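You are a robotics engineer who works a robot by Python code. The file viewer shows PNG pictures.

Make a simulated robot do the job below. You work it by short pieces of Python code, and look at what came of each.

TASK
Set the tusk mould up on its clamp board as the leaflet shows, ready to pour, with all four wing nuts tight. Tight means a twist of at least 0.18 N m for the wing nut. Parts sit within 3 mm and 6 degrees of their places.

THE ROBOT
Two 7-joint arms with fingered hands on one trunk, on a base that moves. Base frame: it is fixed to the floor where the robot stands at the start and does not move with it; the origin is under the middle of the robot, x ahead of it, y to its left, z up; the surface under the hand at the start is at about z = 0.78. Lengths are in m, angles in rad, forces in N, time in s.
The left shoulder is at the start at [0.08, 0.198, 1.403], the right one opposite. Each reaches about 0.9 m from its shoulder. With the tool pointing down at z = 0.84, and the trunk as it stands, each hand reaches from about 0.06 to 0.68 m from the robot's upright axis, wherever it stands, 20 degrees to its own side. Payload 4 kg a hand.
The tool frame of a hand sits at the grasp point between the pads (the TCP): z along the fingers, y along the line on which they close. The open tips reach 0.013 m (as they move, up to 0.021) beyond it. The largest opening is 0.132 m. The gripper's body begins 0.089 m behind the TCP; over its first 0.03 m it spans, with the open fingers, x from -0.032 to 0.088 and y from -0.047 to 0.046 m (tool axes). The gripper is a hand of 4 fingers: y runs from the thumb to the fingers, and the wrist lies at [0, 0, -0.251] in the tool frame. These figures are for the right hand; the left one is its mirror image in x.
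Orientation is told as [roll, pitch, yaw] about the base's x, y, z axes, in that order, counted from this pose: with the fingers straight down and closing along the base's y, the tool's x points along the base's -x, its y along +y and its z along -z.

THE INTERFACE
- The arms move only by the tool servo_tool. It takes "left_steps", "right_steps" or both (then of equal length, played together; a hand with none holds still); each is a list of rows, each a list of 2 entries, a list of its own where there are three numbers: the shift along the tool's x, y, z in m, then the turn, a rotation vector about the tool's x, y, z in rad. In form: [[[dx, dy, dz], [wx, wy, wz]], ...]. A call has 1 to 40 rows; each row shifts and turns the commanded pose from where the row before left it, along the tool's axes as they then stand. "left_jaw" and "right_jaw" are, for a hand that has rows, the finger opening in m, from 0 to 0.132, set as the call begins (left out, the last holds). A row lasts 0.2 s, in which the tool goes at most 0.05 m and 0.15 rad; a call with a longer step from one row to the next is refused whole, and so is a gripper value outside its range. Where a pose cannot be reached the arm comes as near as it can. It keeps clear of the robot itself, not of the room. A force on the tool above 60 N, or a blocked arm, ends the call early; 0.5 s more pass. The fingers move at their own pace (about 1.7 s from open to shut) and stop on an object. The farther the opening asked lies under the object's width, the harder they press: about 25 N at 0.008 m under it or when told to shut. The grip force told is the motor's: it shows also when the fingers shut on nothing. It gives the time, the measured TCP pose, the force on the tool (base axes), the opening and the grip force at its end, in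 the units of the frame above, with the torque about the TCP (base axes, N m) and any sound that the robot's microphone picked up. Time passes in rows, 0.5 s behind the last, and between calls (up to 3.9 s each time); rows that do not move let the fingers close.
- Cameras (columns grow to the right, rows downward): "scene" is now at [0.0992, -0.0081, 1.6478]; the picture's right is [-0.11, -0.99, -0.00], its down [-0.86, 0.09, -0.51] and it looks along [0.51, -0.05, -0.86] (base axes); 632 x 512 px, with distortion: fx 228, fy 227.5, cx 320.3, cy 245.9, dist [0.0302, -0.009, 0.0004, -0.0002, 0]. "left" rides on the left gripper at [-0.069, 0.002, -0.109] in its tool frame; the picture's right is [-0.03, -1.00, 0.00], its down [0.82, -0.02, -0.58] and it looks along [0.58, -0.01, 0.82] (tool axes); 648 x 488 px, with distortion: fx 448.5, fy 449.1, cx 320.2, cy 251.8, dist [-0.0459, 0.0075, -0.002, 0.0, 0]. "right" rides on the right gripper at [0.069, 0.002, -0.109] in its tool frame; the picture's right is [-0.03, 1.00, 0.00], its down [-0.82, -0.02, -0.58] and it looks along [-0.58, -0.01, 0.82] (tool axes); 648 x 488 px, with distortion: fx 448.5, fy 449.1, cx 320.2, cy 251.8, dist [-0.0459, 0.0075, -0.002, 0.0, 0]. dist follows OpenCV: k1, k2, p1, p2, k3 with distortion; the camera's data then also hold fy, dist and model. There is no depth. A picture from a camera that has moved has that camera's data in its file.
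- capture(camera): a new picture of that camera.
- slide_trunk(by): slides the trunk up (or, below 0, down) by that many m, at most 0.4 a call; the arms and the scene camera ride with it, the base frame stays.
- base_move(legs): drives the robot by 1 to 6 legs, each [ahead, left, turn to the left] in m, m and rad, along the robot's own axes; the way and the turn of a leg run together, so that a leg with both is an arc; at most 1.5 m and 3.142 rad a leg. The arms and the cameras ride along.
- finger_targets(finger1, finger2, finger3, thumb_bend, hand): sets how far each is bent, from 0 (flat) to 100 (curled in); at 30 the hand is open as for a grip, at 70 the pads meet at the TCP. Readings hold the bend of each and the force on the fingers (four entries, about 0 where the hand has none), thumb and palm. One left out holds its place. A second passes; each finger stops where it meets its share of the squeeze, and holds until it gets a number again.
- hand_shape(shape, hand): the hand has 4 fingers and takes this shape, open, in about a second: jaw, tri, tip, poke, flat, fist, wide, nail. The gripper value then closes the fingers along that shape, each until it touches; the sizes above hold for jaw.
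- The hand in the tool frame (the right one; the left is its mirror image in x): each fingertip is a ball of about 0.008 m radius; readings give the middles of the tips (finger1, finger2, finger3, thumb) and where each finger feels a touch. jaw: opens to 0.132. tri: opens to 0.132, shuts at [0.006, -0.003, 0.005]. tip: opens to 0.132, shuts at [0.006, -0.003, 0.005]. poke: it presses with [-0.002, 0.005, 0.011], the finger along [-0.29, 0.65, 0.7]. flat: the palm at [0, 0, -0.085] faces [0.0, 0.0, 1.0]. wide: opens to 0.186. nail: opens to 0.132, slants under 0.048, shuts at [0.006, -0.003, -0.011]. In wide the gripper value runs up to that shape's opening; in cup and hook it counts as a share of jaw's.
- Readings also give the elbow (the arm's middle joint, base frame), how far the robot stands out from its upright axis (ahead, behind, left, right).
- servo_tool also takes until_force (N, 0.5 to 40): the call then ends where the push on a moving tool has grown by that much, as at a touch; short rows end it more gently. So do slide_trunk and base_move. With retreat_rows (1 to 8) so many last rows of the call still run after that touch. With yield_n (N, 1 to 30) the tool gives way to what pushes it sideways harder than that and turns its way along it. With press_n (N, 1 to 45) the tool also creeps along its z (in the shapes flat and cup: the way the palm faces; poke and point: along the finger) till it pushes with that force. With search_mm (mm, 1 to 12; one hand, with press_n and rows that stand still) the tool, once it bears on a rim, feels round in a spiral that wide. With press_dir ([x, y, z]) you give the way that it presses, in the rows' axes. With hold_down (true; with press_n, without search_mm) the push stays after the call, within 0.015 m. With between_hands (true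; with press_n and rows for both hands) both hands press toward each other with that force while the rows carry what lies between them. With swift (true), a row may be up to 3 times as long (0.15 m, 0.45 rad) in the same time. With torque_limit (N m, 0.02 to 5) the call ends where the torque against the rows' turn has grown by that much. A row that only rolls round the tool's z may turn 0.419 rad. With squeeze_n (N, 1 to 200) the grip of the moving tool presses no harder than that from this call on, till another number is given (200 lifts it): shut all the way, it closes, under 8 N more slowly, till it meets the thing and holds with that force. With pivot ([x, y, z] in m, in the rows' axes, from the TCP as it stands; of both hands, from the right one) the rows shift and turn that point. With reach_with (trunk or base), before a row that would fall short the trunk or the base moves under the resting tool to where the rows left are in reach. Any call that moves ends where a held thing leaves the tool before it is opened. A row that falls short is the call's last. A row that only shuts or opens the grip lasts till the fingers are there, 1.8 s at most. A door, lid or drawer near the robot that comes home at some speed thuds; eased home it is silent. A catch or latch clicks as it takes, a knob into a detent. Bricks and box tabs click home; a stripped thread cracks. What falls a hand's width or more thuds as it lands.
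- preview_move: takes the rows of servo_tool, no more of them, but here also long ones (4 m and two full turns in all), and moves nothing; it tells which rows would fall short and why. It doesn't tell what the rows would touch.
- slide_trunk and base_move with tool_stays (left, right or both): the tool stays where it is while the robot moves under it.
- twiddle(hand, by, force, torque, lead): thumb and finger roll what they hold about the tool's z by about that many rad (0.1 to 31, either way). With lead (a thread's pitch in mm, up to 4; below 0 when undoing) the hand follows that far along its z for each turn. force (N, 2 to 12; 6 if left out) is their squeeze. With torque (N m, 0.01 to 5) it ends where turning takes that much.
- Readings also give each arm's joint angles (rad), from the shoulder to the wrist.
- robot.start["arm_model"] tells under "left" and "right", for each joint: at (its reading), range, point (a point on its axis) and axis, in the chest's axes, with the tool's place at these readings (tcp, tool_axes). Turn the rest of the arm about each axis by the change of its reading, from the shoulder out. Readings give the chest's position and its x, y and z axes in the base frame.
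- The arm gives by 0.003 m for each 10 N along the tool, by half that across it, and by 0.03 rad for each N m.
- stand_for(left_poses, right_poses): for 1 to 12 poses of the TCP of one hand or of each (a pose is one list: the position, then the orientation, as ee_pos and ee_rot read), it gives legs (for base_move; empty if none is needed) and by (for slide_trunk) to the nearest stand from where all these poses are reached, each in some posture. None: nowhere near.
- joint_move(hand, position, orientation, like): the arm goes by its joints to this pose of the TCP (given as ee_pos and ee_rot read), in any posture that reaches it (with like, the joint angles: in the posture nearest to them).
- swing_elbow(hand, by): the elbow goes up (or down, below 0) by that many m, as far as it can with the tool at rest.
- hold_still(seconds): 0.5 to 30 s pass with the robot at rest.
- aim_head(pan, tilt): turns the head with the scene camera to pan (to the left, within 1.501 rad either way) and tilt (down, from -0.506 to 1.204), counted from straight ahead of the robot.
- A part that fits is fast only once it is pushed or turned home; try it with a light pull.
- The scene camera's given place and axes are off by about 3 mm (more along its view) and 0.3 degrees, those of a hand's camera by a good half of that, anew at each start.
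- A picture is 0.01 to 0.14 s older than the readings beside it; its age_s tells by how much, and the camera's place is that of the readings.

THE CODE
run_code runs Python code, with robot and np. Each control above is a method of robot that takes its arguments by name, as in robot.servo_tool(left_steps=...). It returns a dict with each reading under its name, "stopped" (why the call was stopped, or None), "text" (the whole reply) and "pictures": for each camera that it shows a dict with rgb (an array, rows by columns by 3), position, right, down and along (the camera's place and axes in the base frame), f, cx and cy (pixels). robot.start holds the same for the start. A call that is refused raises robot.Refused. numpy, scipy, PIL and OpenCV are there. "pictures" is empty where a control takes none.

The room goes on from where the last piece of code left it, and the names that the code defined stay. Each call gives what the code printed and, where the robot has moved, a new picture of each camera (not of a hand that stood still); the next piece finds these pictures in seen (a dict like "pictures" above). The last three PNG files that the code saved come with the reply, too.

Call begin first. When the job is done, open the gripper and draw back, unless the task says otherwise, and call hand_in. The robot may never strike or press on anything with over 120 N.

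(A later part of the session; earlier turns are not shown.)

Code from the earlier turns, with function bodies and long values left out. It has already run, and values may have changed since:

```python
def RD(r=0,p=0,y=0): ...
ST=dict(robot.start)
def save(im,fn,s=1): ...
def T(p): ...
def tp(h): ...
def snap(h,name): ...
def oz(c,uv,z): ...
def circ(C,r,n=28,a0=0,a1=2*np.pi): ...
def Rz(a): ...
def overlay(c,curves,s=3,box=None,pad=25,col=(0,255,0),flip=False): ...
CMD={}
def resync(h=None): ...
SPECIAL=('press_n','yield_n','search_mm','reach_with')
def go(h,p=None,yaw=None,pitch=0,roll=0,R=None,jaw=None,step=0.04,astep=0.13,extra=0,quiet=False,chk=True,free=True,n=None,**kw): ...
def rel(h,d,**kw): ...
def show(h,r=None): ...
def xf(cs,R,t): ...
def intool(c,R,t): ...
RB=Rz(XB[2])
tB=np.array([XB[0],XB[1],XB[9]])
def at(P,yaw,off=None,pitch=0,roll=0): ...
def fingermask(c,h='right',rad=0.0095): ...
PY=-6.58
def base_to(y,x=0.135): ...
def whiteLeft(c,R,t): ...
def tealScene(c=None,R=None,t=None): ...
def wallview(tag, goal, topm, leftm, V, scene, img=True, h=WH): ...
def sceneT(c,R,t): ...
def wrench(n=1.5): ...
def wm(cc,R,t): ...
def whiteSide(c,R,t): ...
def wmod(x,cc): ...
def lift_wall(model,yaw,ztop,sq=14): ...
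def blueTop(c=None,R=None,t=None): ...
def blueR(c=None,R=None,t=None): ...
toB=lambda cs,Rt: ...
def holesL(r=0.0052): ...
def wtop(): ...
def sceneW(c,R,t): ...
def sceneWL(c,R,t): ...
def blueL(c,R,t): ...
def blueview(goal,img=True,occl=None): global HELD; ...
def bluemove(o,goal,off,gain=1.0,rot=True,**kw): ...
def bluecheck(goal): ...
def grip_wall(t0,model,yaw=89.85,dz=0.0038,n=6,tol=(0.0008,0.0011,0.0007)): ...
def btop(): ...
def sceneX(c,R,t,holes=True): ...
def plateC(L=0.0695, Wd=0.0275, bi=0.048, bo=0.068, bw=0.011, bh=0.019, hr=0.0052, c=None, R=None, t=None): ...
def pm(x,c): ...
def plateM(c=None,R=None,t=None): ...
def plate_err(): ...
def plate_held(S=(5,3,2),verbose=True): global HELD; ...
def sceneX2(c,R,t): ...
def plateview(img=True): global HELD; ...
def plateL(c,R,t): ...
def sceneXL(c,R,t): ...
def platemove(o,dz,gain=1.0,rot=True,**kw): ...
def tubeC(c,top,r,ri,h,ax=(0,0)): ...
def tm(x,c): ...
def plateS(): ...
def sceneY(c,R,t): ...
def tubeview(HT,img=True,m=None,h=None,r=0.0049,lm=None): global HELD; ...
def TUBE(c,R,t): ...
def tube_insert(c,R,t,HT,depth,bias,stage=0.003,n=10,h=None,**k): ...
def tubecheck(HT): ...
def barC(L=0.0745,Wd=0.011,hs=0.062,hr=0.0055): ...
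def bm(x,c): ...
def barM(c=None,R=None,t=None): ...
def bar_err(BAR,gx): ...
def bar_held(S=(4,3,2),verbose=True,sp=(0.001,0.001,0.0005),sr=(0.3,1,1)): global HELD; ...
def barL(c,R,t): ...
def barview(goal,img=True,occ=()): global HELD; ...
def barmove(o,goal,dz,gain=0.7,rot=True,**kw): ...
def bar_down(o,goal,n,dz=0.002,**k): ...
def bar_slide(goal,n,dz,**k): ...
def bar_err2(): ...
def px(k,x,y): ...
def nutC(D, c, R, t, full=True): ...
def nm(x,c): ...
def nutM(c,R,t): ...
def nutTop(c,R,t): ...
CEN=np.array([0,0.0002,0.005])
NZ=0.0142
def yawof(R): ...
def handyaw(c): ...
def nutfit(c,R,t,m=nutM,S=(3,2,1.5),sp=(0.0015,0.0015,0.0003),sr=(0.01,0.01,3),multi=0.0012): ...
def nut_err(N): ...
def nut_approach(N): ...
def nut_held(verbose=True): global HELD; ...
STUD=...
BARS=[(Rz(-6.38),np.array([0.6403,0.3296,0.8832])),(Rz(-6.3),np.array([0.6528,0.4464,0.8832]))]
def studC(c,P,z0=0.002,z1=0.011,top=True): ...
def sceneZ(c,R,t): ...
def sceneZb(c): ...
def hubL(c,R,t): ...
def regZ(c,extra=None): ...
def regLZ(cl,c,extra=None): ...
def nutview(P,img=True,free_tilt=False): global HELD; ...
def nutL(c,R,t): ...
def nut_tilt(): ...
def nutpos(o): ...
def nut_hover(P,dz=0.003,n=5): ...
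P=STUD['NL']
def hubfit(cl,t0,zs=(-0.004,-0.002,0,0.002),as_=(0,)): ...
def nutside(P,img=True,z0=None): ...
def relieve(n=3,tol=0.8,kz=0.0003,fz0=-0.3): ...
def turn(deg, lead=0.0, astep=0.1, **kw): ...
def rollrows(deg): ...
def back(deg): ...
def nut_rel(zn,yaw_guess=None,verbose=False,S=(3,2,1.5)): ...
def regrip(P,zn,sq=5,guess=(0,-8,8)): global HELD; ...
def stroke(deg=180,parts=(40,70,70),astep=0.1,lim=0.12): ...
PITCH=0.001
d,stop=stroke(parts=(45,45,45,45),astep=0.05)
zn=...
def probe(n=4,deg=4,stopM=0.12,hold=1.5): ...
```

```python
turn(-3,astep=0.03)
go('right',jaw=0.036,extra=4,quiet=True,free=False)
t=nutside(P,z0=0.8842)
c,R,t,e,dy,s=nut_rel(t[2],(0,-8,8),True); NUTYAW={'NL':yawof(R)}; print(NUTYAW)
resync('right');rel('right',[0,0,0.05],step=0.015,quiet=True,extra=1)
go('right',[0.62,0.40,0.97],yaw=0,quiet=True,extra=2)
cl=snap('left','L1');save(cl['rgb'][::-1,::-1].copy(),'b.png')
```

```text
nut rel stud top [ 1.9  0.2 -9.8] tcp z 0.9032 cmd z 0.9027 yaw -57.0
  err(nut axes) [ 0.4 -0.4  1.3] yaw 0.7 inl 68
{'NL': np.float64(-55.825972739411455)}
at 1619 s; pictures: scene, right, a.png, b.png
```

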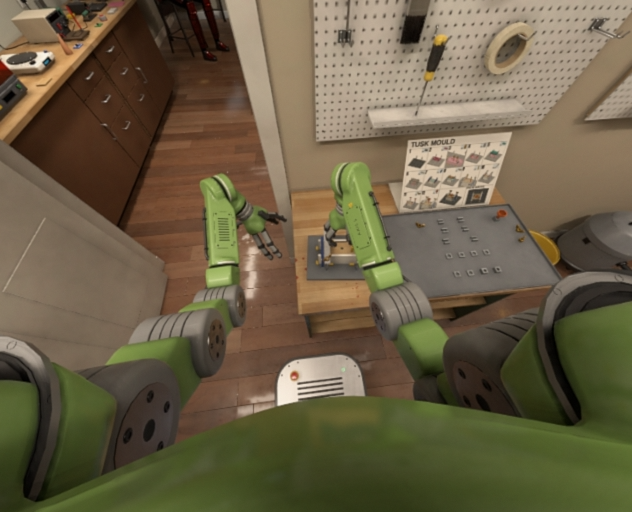

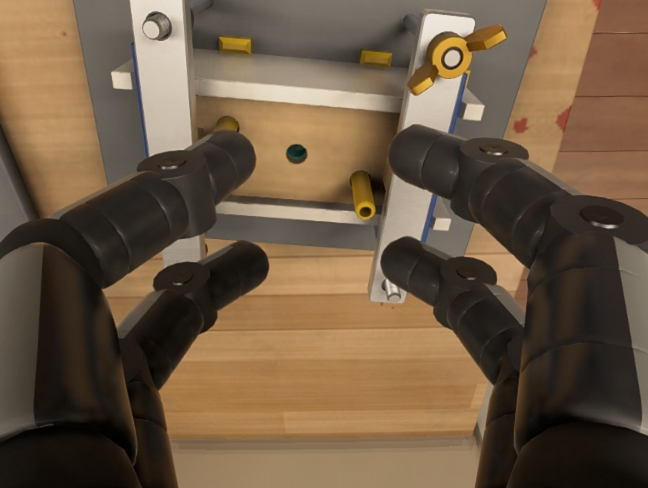

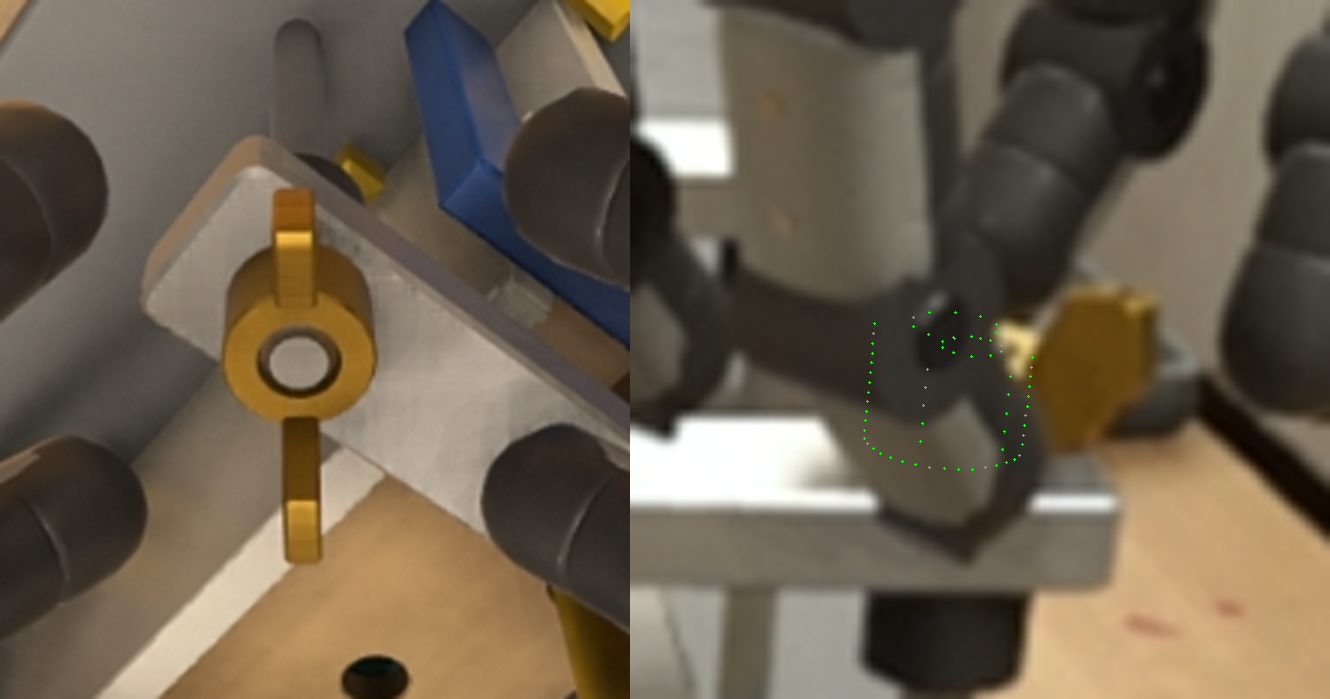

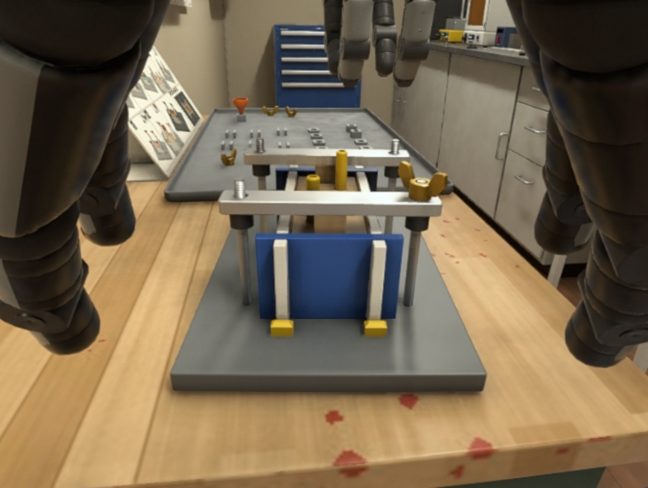

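```python
go('right',[0.62,0.30,0.97],yaw=0,quiet=True)
base_to(0.24,0.15)
go('right',[0.74,0.031,0.96],yaw=0,quiet=True,extra=1)
go('right',[0.7505,0.031,0.87],yaw=0,quiet=True,extra=3)
show('right');print(ST['right_joints'] if 'right_joints' in ST else [k for k in ST])
c=snap('right','n');save(overlay(c,[circ([0.7505,0.031,0.7835+0.012],0.0077,16)],2),'a.png')
```

```text
base (array([0.1478, 0.2376]), np.float64(0.3073791529649005))  [0.6744 0.6179 0.9304]
r t=1629 [0.7492 0.0307 0.8721] [ 0.2  0.1 -0.1] F [0.5 0.3 0.4] M [-0.    0.02 -0.01] w 0.0358 g 0.0 [0.1, 0.1, 0.1, 0.0] 
['stopped', 'text', 'time', 'left_ee_pos', 'left_ee_rot', 'left_ft_force', 'left_wrist_torque', 'left_grip_width', 'left_grasp_force', 'left_shape', 'left_bend', 'left_finger forces', 'left_fingertips', 'left_joint angles', 'left_elbow', 'right_ee_pos', 'right_ee_rot', 'right_ft_force', 'right_wrist_torque', 'right_grip_width', 'right_grasp_force', 'right_shape', 'right_bend', 'right_finger forces', 'right_fingertips', 'right_joint angles', 'right_elbow', 'trunk travel left (down, up)', 'robot x, y, heading', 'stands out', 'chest position', 'chest axes', 'head pan, tilt', 'pictures', 'arm_model', "right joints allow a turn about the tool's z of", 'right hand out of reach, approached as far as the arm can', 'left hand out of reach, approached as far as the arm can', "left joints allow a turn about the tool's z of", 'left_mean force', 'right_mean force', 'right_touch', 'stopped in row 15 (right hand)', 'stopped in row 19 (right hand)', 'stopped in row 13 (right hand)', 'stopped in row 10 (right hand)', 'stopped in row 12 (right hand)', 'stopped in row 3 (right hand)', 'left_touch', 'stopped in row 19 (left hand)', 'stopped in row 8 (left hand)', 'stopped in row 14 (right hand)', 'stopped in row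 7 (right hand)', 'stopped in row 5 (right hand)', 'cut short', 'stopped in row 8 (right hand)', 'stopped in row 4 (right hand)', 'stopped in row 9 (right hand)', 'stopped in row 1 (right hand)', 'stopped in row 17 (right hand)']
at 1629 s; pictures: scene, right, a.png
```

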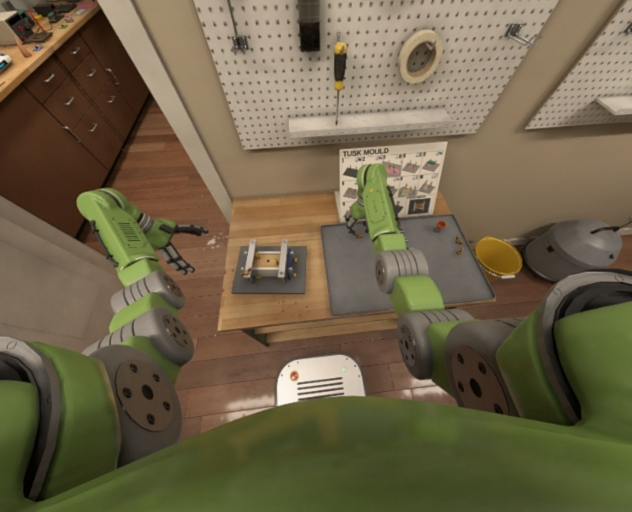

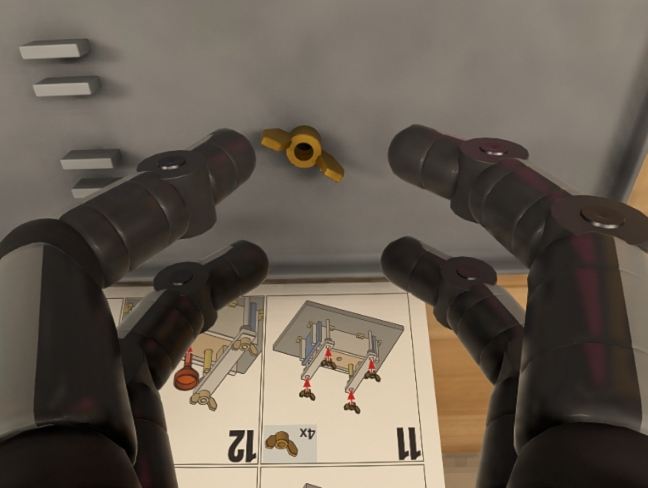

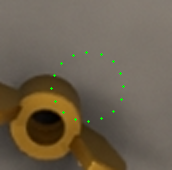

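```python
pc=oz(c,(304,151),0.7835+0.012); w1=oz(c,(265,139),0.7835+0.018); w2=oz(c,(340,178),0.7835+0.018)
print(pc,w1,w2, np.degrees(np.arctan2(*(w2-w1)[1::-1])))
wy=np.degrees(np.arctan2(*(w2-w1)[1::-1]))
c['mask']=fingermask(c,rad=0.0085)
R,t,s=nutfit(c,Rz(wy),np.array([pc[0],pc[1],0.7835]));print(t,yawof(R),s)
save(overlay(c,xf(nutM(c,R,t),R,t),6,box=[240,100,370,200]),'a.png')
print(ST['right_joint angles'])
```

```text
[0.7592 0.0218 0.7955] [0.7509 0.006  0.8015] [0.7698 0.0374 0.8015] 58.954104872241935
[0.7593 0.0215 0.7835] 59.80302345155943 89
[0.028, 0.335, 0.616, 0.705, 2.464, 2.035, 0.867]
at 1629 s; pictures: a.png
```

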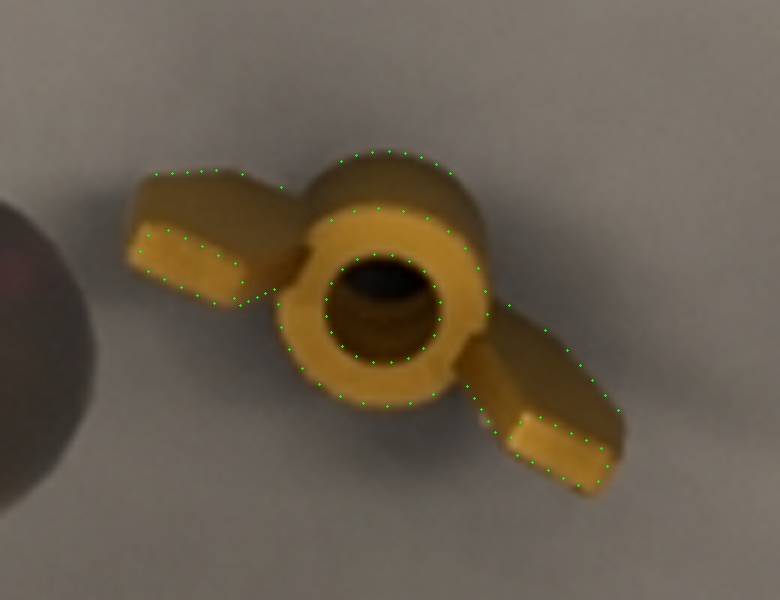

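```python
N=(R,t)
base_to(0.24,0.18)
go('right',[0.755,0.0215,0.87],yaw=59.8,jaw=0.02,quiet=True,extra=2)
print(ST['right_joint angles'],ST['trunk travel left (down, up)'])
N=nut_approach(N);show('right');print(ST['right_joint angles'])
```

```text
base (array([0.1758, 0.24  ]), np.float64(-0.1509870831397569))  [0.6705 0.6176 0.9323]
[0.044, 0.182, 0.799, 0.679, 2.463, 2.039, -0.202] [-0.77, 0.07]
t [0.7583 0.0221 0.7836] err(nut axes) [ -1.1   0.3 -23.7] yaw 0.1 inl 63
t [0.7574 0.022  0.7855] err(nut axes) [-1.5  0.8  0.3] yaw 0.9 inl 71
t [0.7575 0.0206 0.7855] err(nut axes) [-1.3 -0.2  0.6] yaw -0.0 inl 74
t [0.7568 0.0198 0.7855] err(nut axes) [-0.2  0.5  0.2] yaw -0.3 inl 65
r t=1638 [0.7596 0.0198 0.8049] [ 0.3 -0.2 59.7] F [-0.4  0.5  0.4] M [-0.    0.02 -0.01] w 0.0204 g 0.2 [0.1, 0.0, 0.0, 0.0] 
[0.047, 0.283, 0.579, 0.632, 2.581, 1.801, -0.084]
at 1638 s; pictures: scene, right, a.png
```

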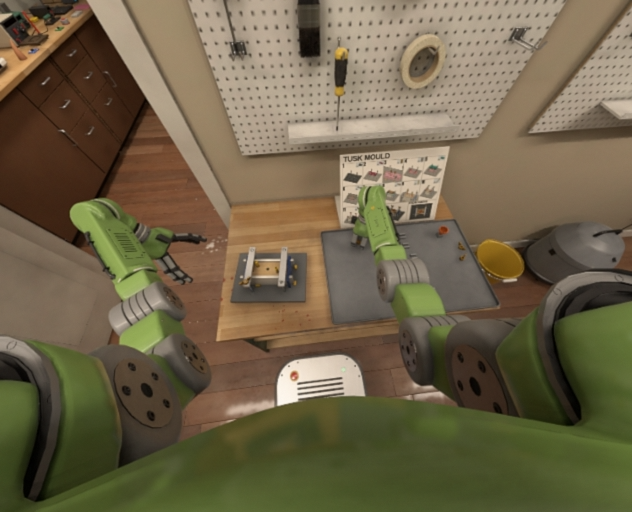

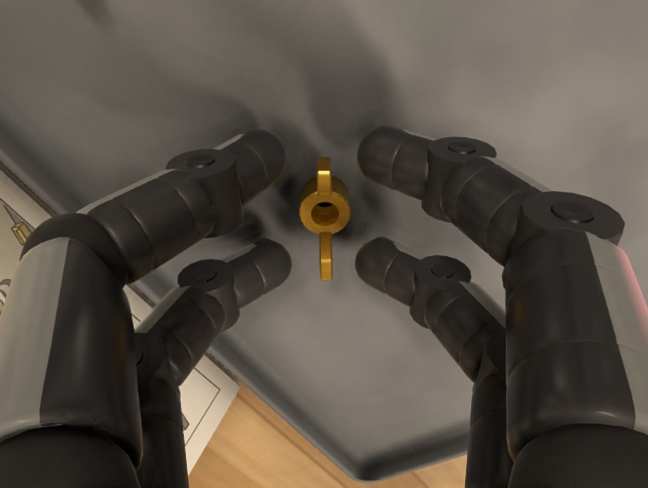

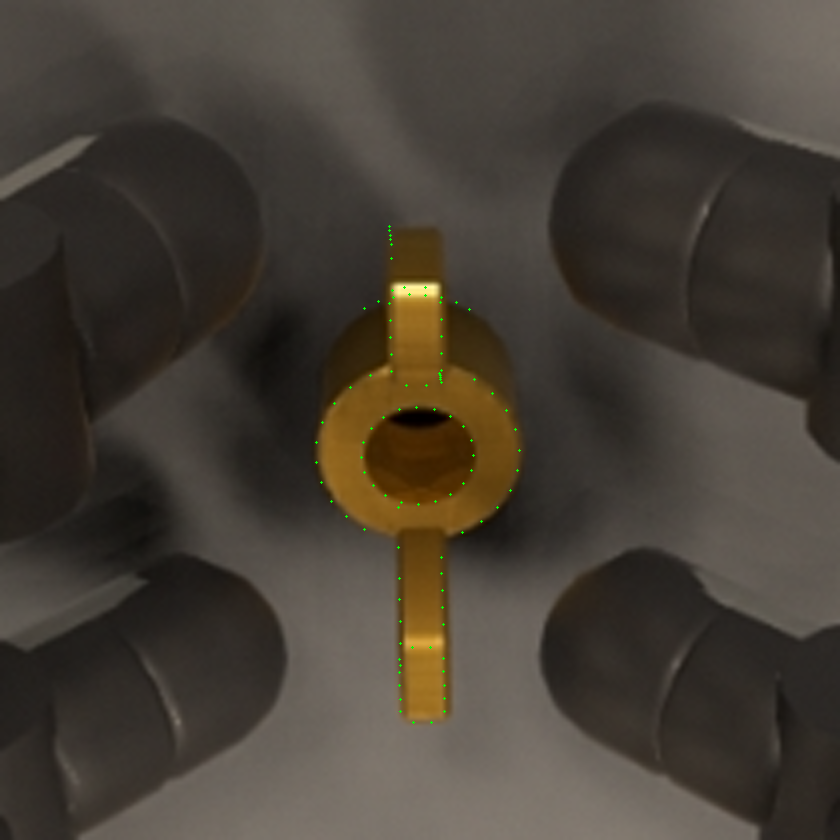

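```python
go('right',jaw=0.0,extra=8,squeeze_n=6,free=False)
c,R,t,e,dy=nut_err(N); HELD=intool(c,R,t); print(HELD[1]*1000)
rel('right',[0,0,0.008],step=0.003,extra=2,quiet=True)
rel('right',[0,0,0.03],step=0.01,extra=2)
c,R,t=nut_held()
save(overlay(c,xf(nutTop(c,R,t),R,t),4,box=[220,100,430,310]),'a.png')
```

```text
r t=1641 [0.7596 0.0198 0.8048] [ 0.2 -0.2 59.7] F [-0.2 -0.7  1. ] M [ 0.01 -0.06  0.02] w 0.0015 g 5.8 [5.0, 5.6, 5.7, 4.9] 
t [0.757  0.0202 0.7854] err(nut axes) [0.4 0.5 0.3] yaw 4.9 inl 44
[-0.325   0.7265 18.8689]
r t=1643 [0.7584 0.02   0.845 ] [ 0.1 -0.1 59.7] F [ 1.  -0.2  0.2] M [-0.02 -0.03  0.  ] w 0.0022 g 6.4 [4.8, 5.7, 5.7, 4.9] 
held [-0.3  0.7 18.9] tilt [-0.   0.2] inl 44 [4.8, 5.7, 5.7, 0.0, 4.9, 0.1]
at 1643 s; pictures: scene, right, a.png
```

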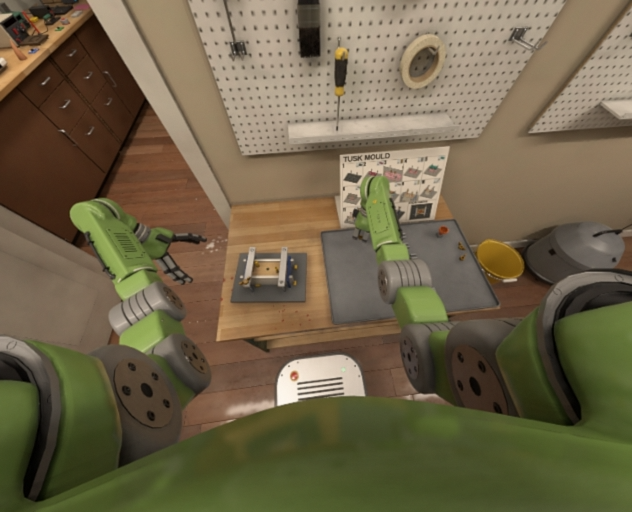

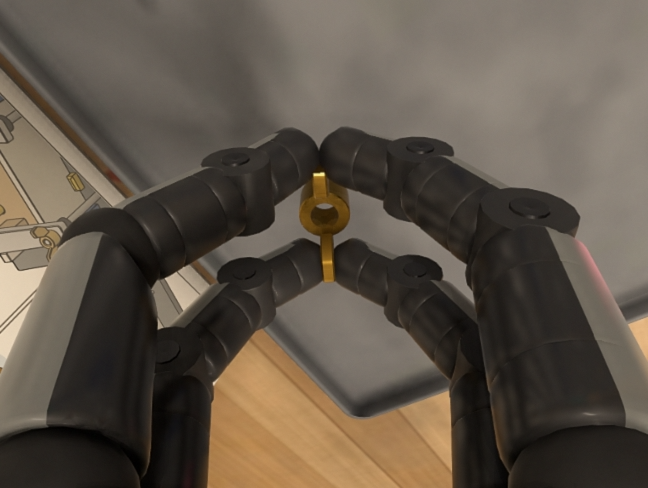

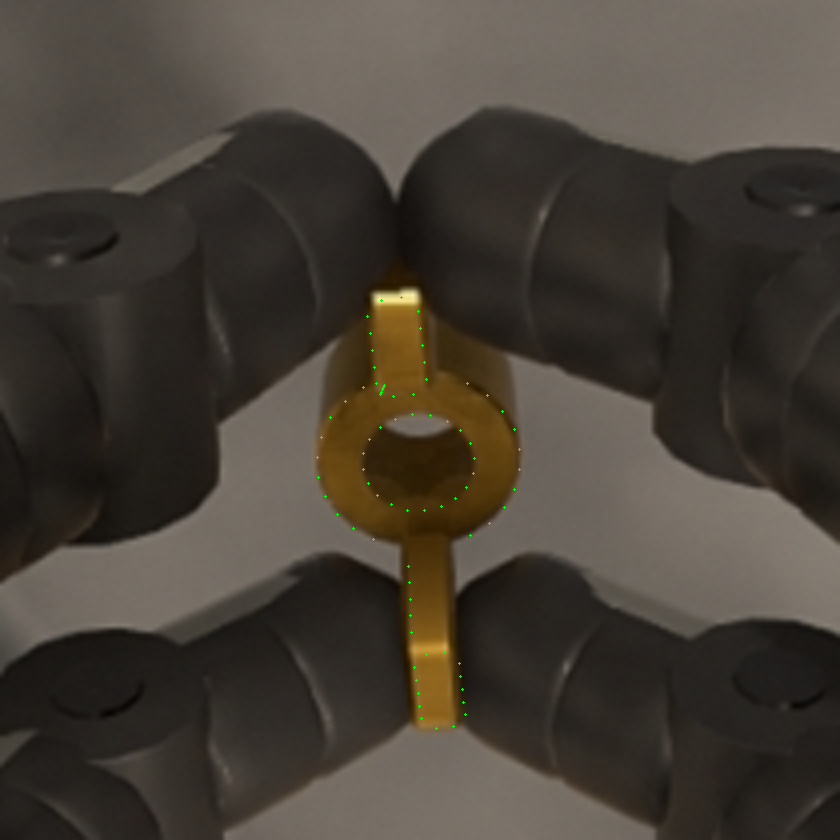

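```python
HELD=(RD(0,0,0).T@Rz(4),np.array([-0.0003,0.0005,0.0192]))
go('right',[0.72,0.03,0.96],yaw=PY,quiet=True,step=0.025)
base_to(0.46,0.165)
P=np.array(STUD['FR']);go('right',**at(P+[0,0,0.04],PY,off=HELD[1]),quiet=True,extra=2,step=0.025)
show('right');print(ST['right_joint angles'],ST.get("right joints allow a turn about the tool's z of"));print(tp('left'))
o=nutview(P)
save(snap('left','L1')['rgb'][::-1,::-1].copy(),'b.png')
```

```text
base (array([0.1648, 0.4603]), np.float64(0.19278759393873576))  [0.6722 0.621  0.9321]
r t=1651 [0.7019 0.324  0.953 ] [ 0.2 -0.2 -6.7] F [-0.   0.1  0. ] M [ 0.04 -0.01  0.02] w 0.0029 g 5.5 [4.6, 5.5, 5.4, 4.5] 
[-0.124, -0.017, 0.986, 0.965, 2.157, 2.499, 0.829] [2.443, -4.014]
(array([0.6719, 0.6205, 0.9324]), array([ 0.573 , 28.8771, 82.2976]))
right [ 0.5 -0.1 37.6] left [ 2.3  0.2 36.2] hp [-0.7  0.9 19.2] inl 45
at 1651 s; pictures: scene, right, left, a.png, b.png
```

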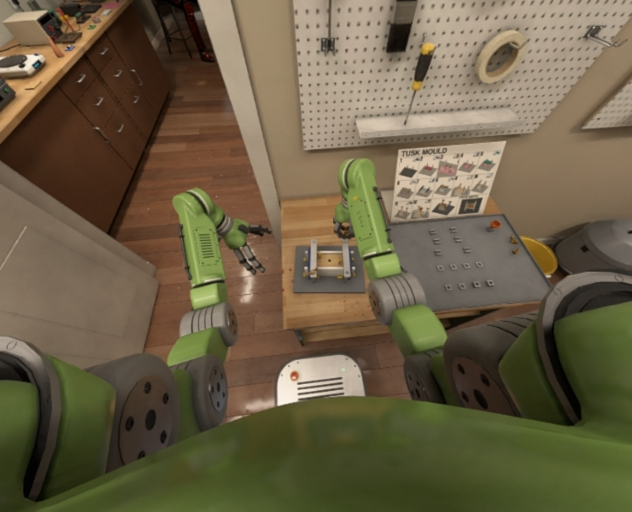

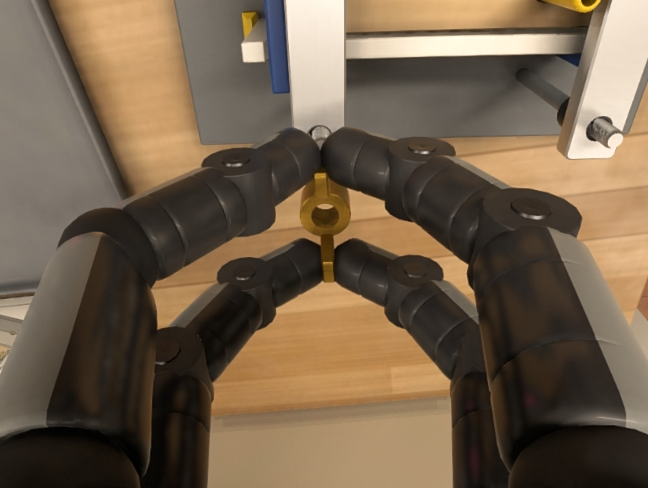

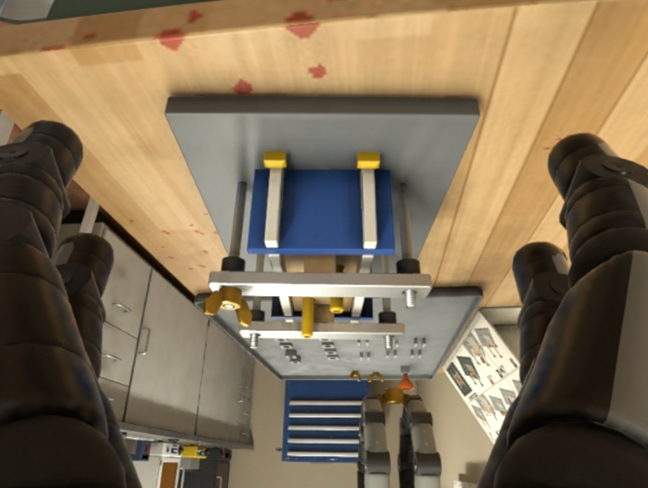

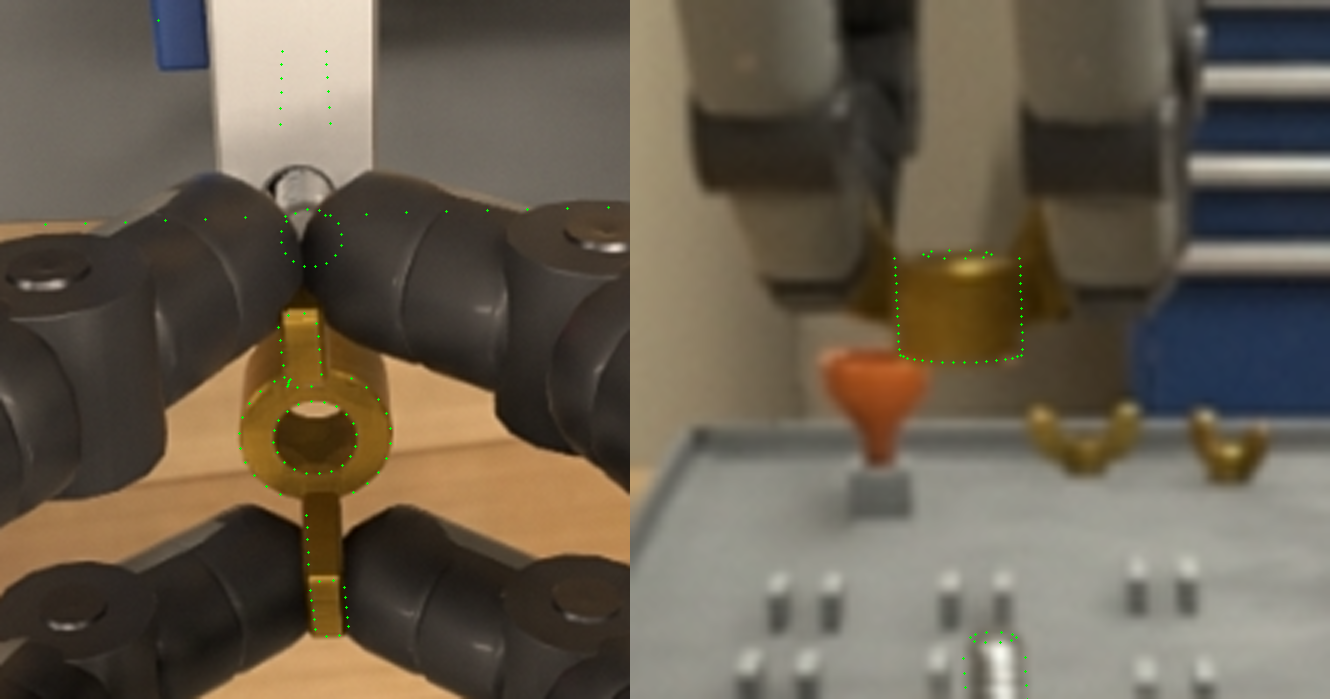

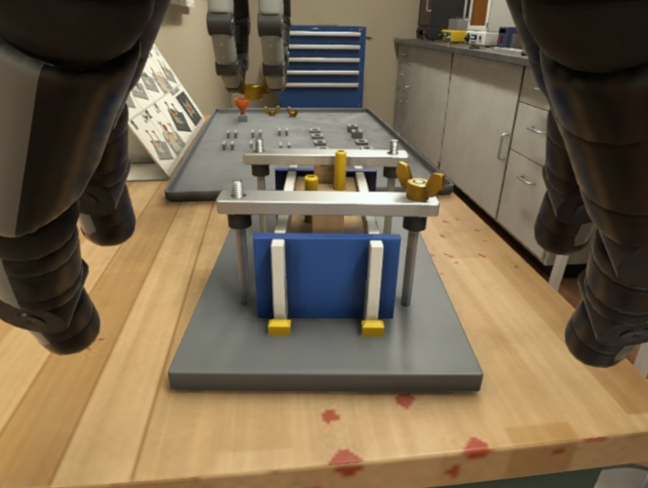

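```python
print(BARS)
rel('right',RB@[-0.001,-0.0005,-0.02],step=0.008,extra=2,quiet=True)
o=nutview(P)
c=o[0]
save(overlay(c,xf(sceneZ(c,RB,tB),RB,tB)+[circ(P,0.004,16),circ(STUD['FL'],0.004,16)],2,box=[0,0,648,300]),'b.png')
```

```text
[(array([[ 0.9938,  0.1111,  0.    ],
       [-0.1111,  0.9938, -0.    ],
       [-0.    ,  0.    ,  1.    ]]), array([0.6403, 0.3296, 0.8832])), (array([[ 0.994 ,  0.1097,  0.    ],
       [-0.1097,  0.994 , -0.    ],
       [-0.    ,  0.    ,  1.    ]]), array([0.6528, 0.4464, 0.8832]))]
right [-1.7 -0.5 17.7] left [ 0.6 -0.2 16.3] hp [-0.7  0.9 19.2] inl 40
at 1652 s; pictures: scene, right, a.png, b.png
```

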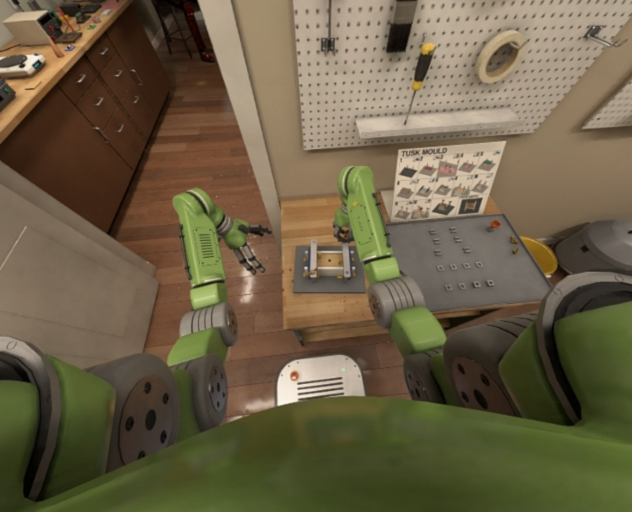

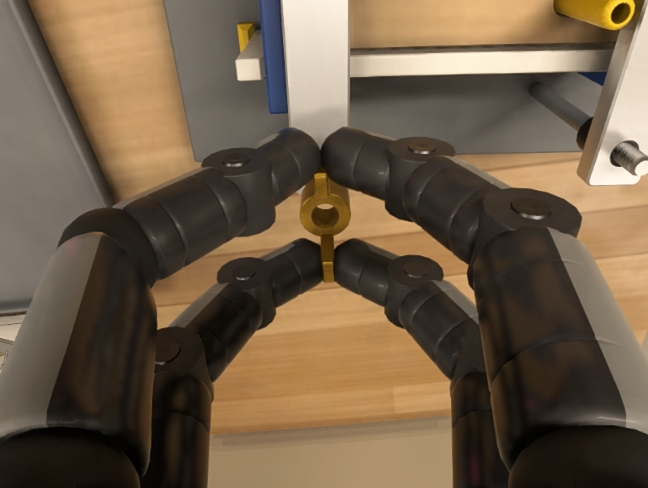

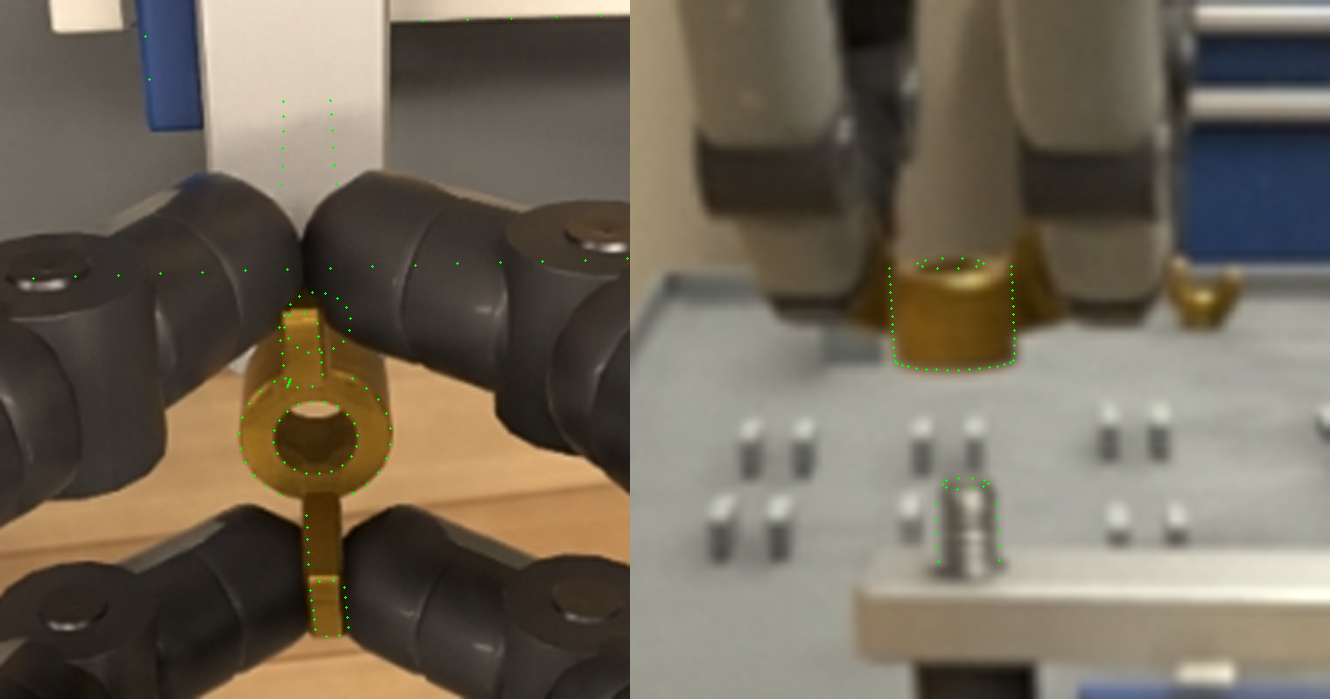

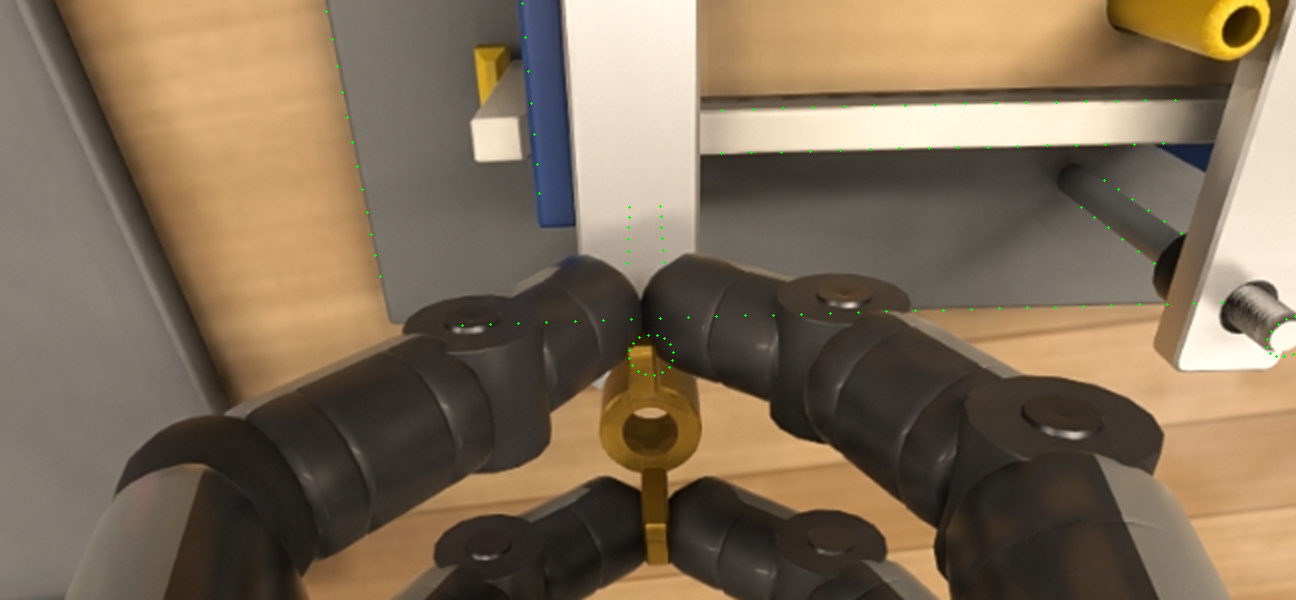

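```python
P=np.array(STUD['FR'])+RB@[0,-0.001,0]
rel('right',RB@[-0.0003,-0.0003,-0.008],step=0.004,extra=2,quiet=True)
o=nut_hover(P);show('right')
```

```text
right [-2.6  1.3 10.5] left [-0.2  1.6  8.7] hp [-0.7  0.9 19.2] inl 40
right [-1.7  0.   5.4] left [0.5 0.3 2.8] hp [-0.6  0.9 19.2] inl 44
r t=1655 [0.6998 0.3221 0.9213] [ 0.2 -0.1 -6.7] F [ 0.4  0.3 -0.9] M [0.01 0.   0.02] w 0.0025 g 5.5 [4.7, 5.4, 5.3, 4.5]
at 1655 s; pictures: scene, right, a.png
```

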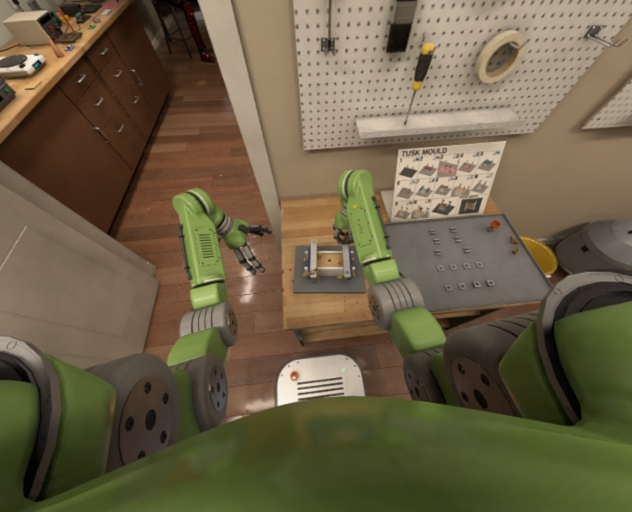

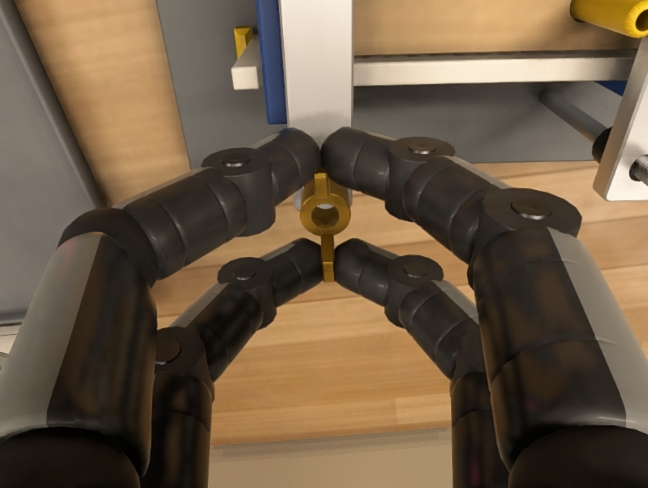

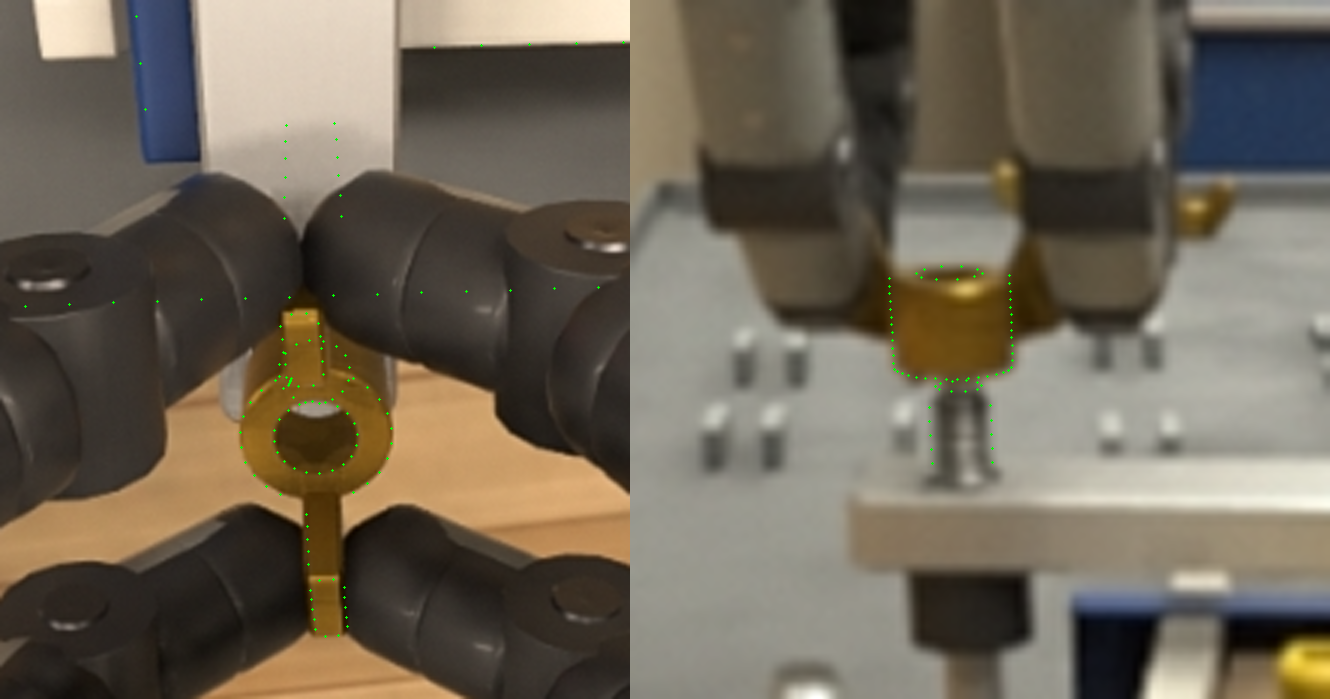

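```python
def lower(P,z0,n,dz=0.0013,lat=True,fmax=1.8):
    z=z0
    for i in range(n):
        r=rel('right',[0,0,-dz],step=0.0007,extra=2,quiet=True,free=False,chk=False,until_force=3)
        t=nutside(P,z0=z-dz*0.8);F,M=wrench(0.8);print('   F',F.round(1),'M',M.round(3),(r['stopped'] or '')[:40]);z=t[2]
        if r['stopped'] or np.abs(F-[0,0,-0.3]).max()>fmax: break
    return z
rel('right',RB@[-0.0004,0,0],extra=1,quiet=True,free=False)
zn=lower(P,P[2]+0.0028,4)
```

```text
nut rel stud top [-0.2 -0.   1.9] tcp z 0.9206 cmd z 0.9191 yaw -7.0
   F [ 0.1 -0.2 -0.3] M [ 0.009  0.003 -0.04 ] 
nut rel stud top [0.  0.  1.1] tcp z 0.9198 cmd z 0.9178 yaw -7.0
   F [0.1 0.2 0.2] M [ 0.013 -0.006 -0.04 ] 
nut rel stud top [0.3 0.  1. ] tcp z 0.9195 cmd z 0.9195 yaw -7.0
   F [-0.5  0.2 -0.1] M [0.009 0.003 0.   ] stopped in row 3 (right hand): the force
at 1661 s; pictures: scene, a.png
```

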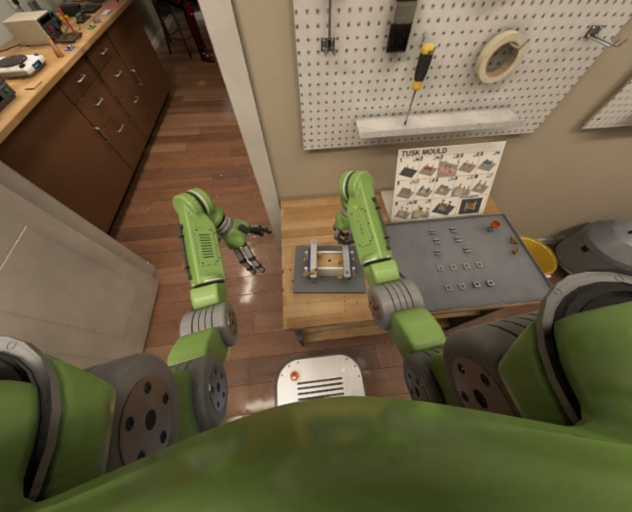

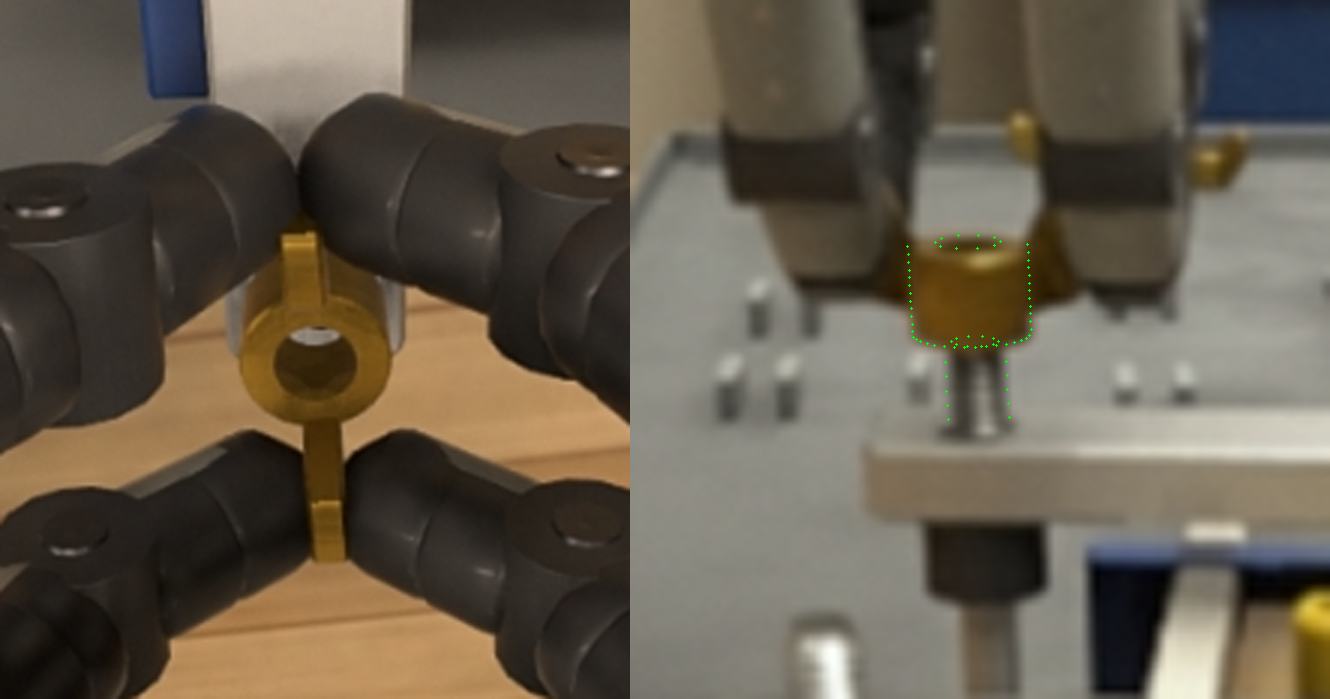

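```python
print(ST['stopped in row 3 (right hand)'])
def lower(P,z0,n,dz=0.0008,fmax=1.5):
    z=z0
    for i in range(n):
        r=rel('right',[0,0,-dz],step=0.0007,extra=2,quiet=True,free=False,chk=False)
        t=nutside(P,z0=z-dz*0.8);F,M=wrench(0.8);print('   F',F.round(1),'M',M.round(3),(r['stopped'] or '')[:40]);z=t[2]
        if r['stopped'] or np.abs(F-[0,0,-0.3]).max()>fmax: break
    return z
zn=lower(P,zn,5)
```

```text
the force on the tool changed by as much as was asked; the commanded pose now lies on the row's line, as far along as the tool got
nut rel stud top [0. 0. 1.] tcp z 0.9176 cmd z 0.9187 yaw -7.0
   F [-0.3  0.5  0.8] M [0.034 0.023 0.05 ] 
nut rel stud top [-0.2 -0.  -0.6] tcp z 0.917 cmd z 0.9179 yaw -7.0
   F [ 0.2  0.2 -0.1] M [-0.016  0.015 -0.01 ] 
nut rel stud top [ 0.3  0.  -1. ] tcp z 0.9166 cmd z 0.9171 yaw -7.0
   F [-0.6  1.  -0.4] M [ 0.02  -0.025  0.03 ] 
nut rel stud top [ 0.4  0.  -2.2] tcp z 0.9149 cmd z 0.9163 yaw -7.0
   F [-0.   0.6  0. ] M [ 0.02  -0.025  0.   ] 
nut rel stud top [ 0.5  0.1 -2.8] tcp z 0.9141 cmd z 0.9155 yaw -7.0
   F [-2.2  1.3  0.4] M [0.062 0.033 0.   ]
at 1670 s; pictures: scene, right, a.png
```

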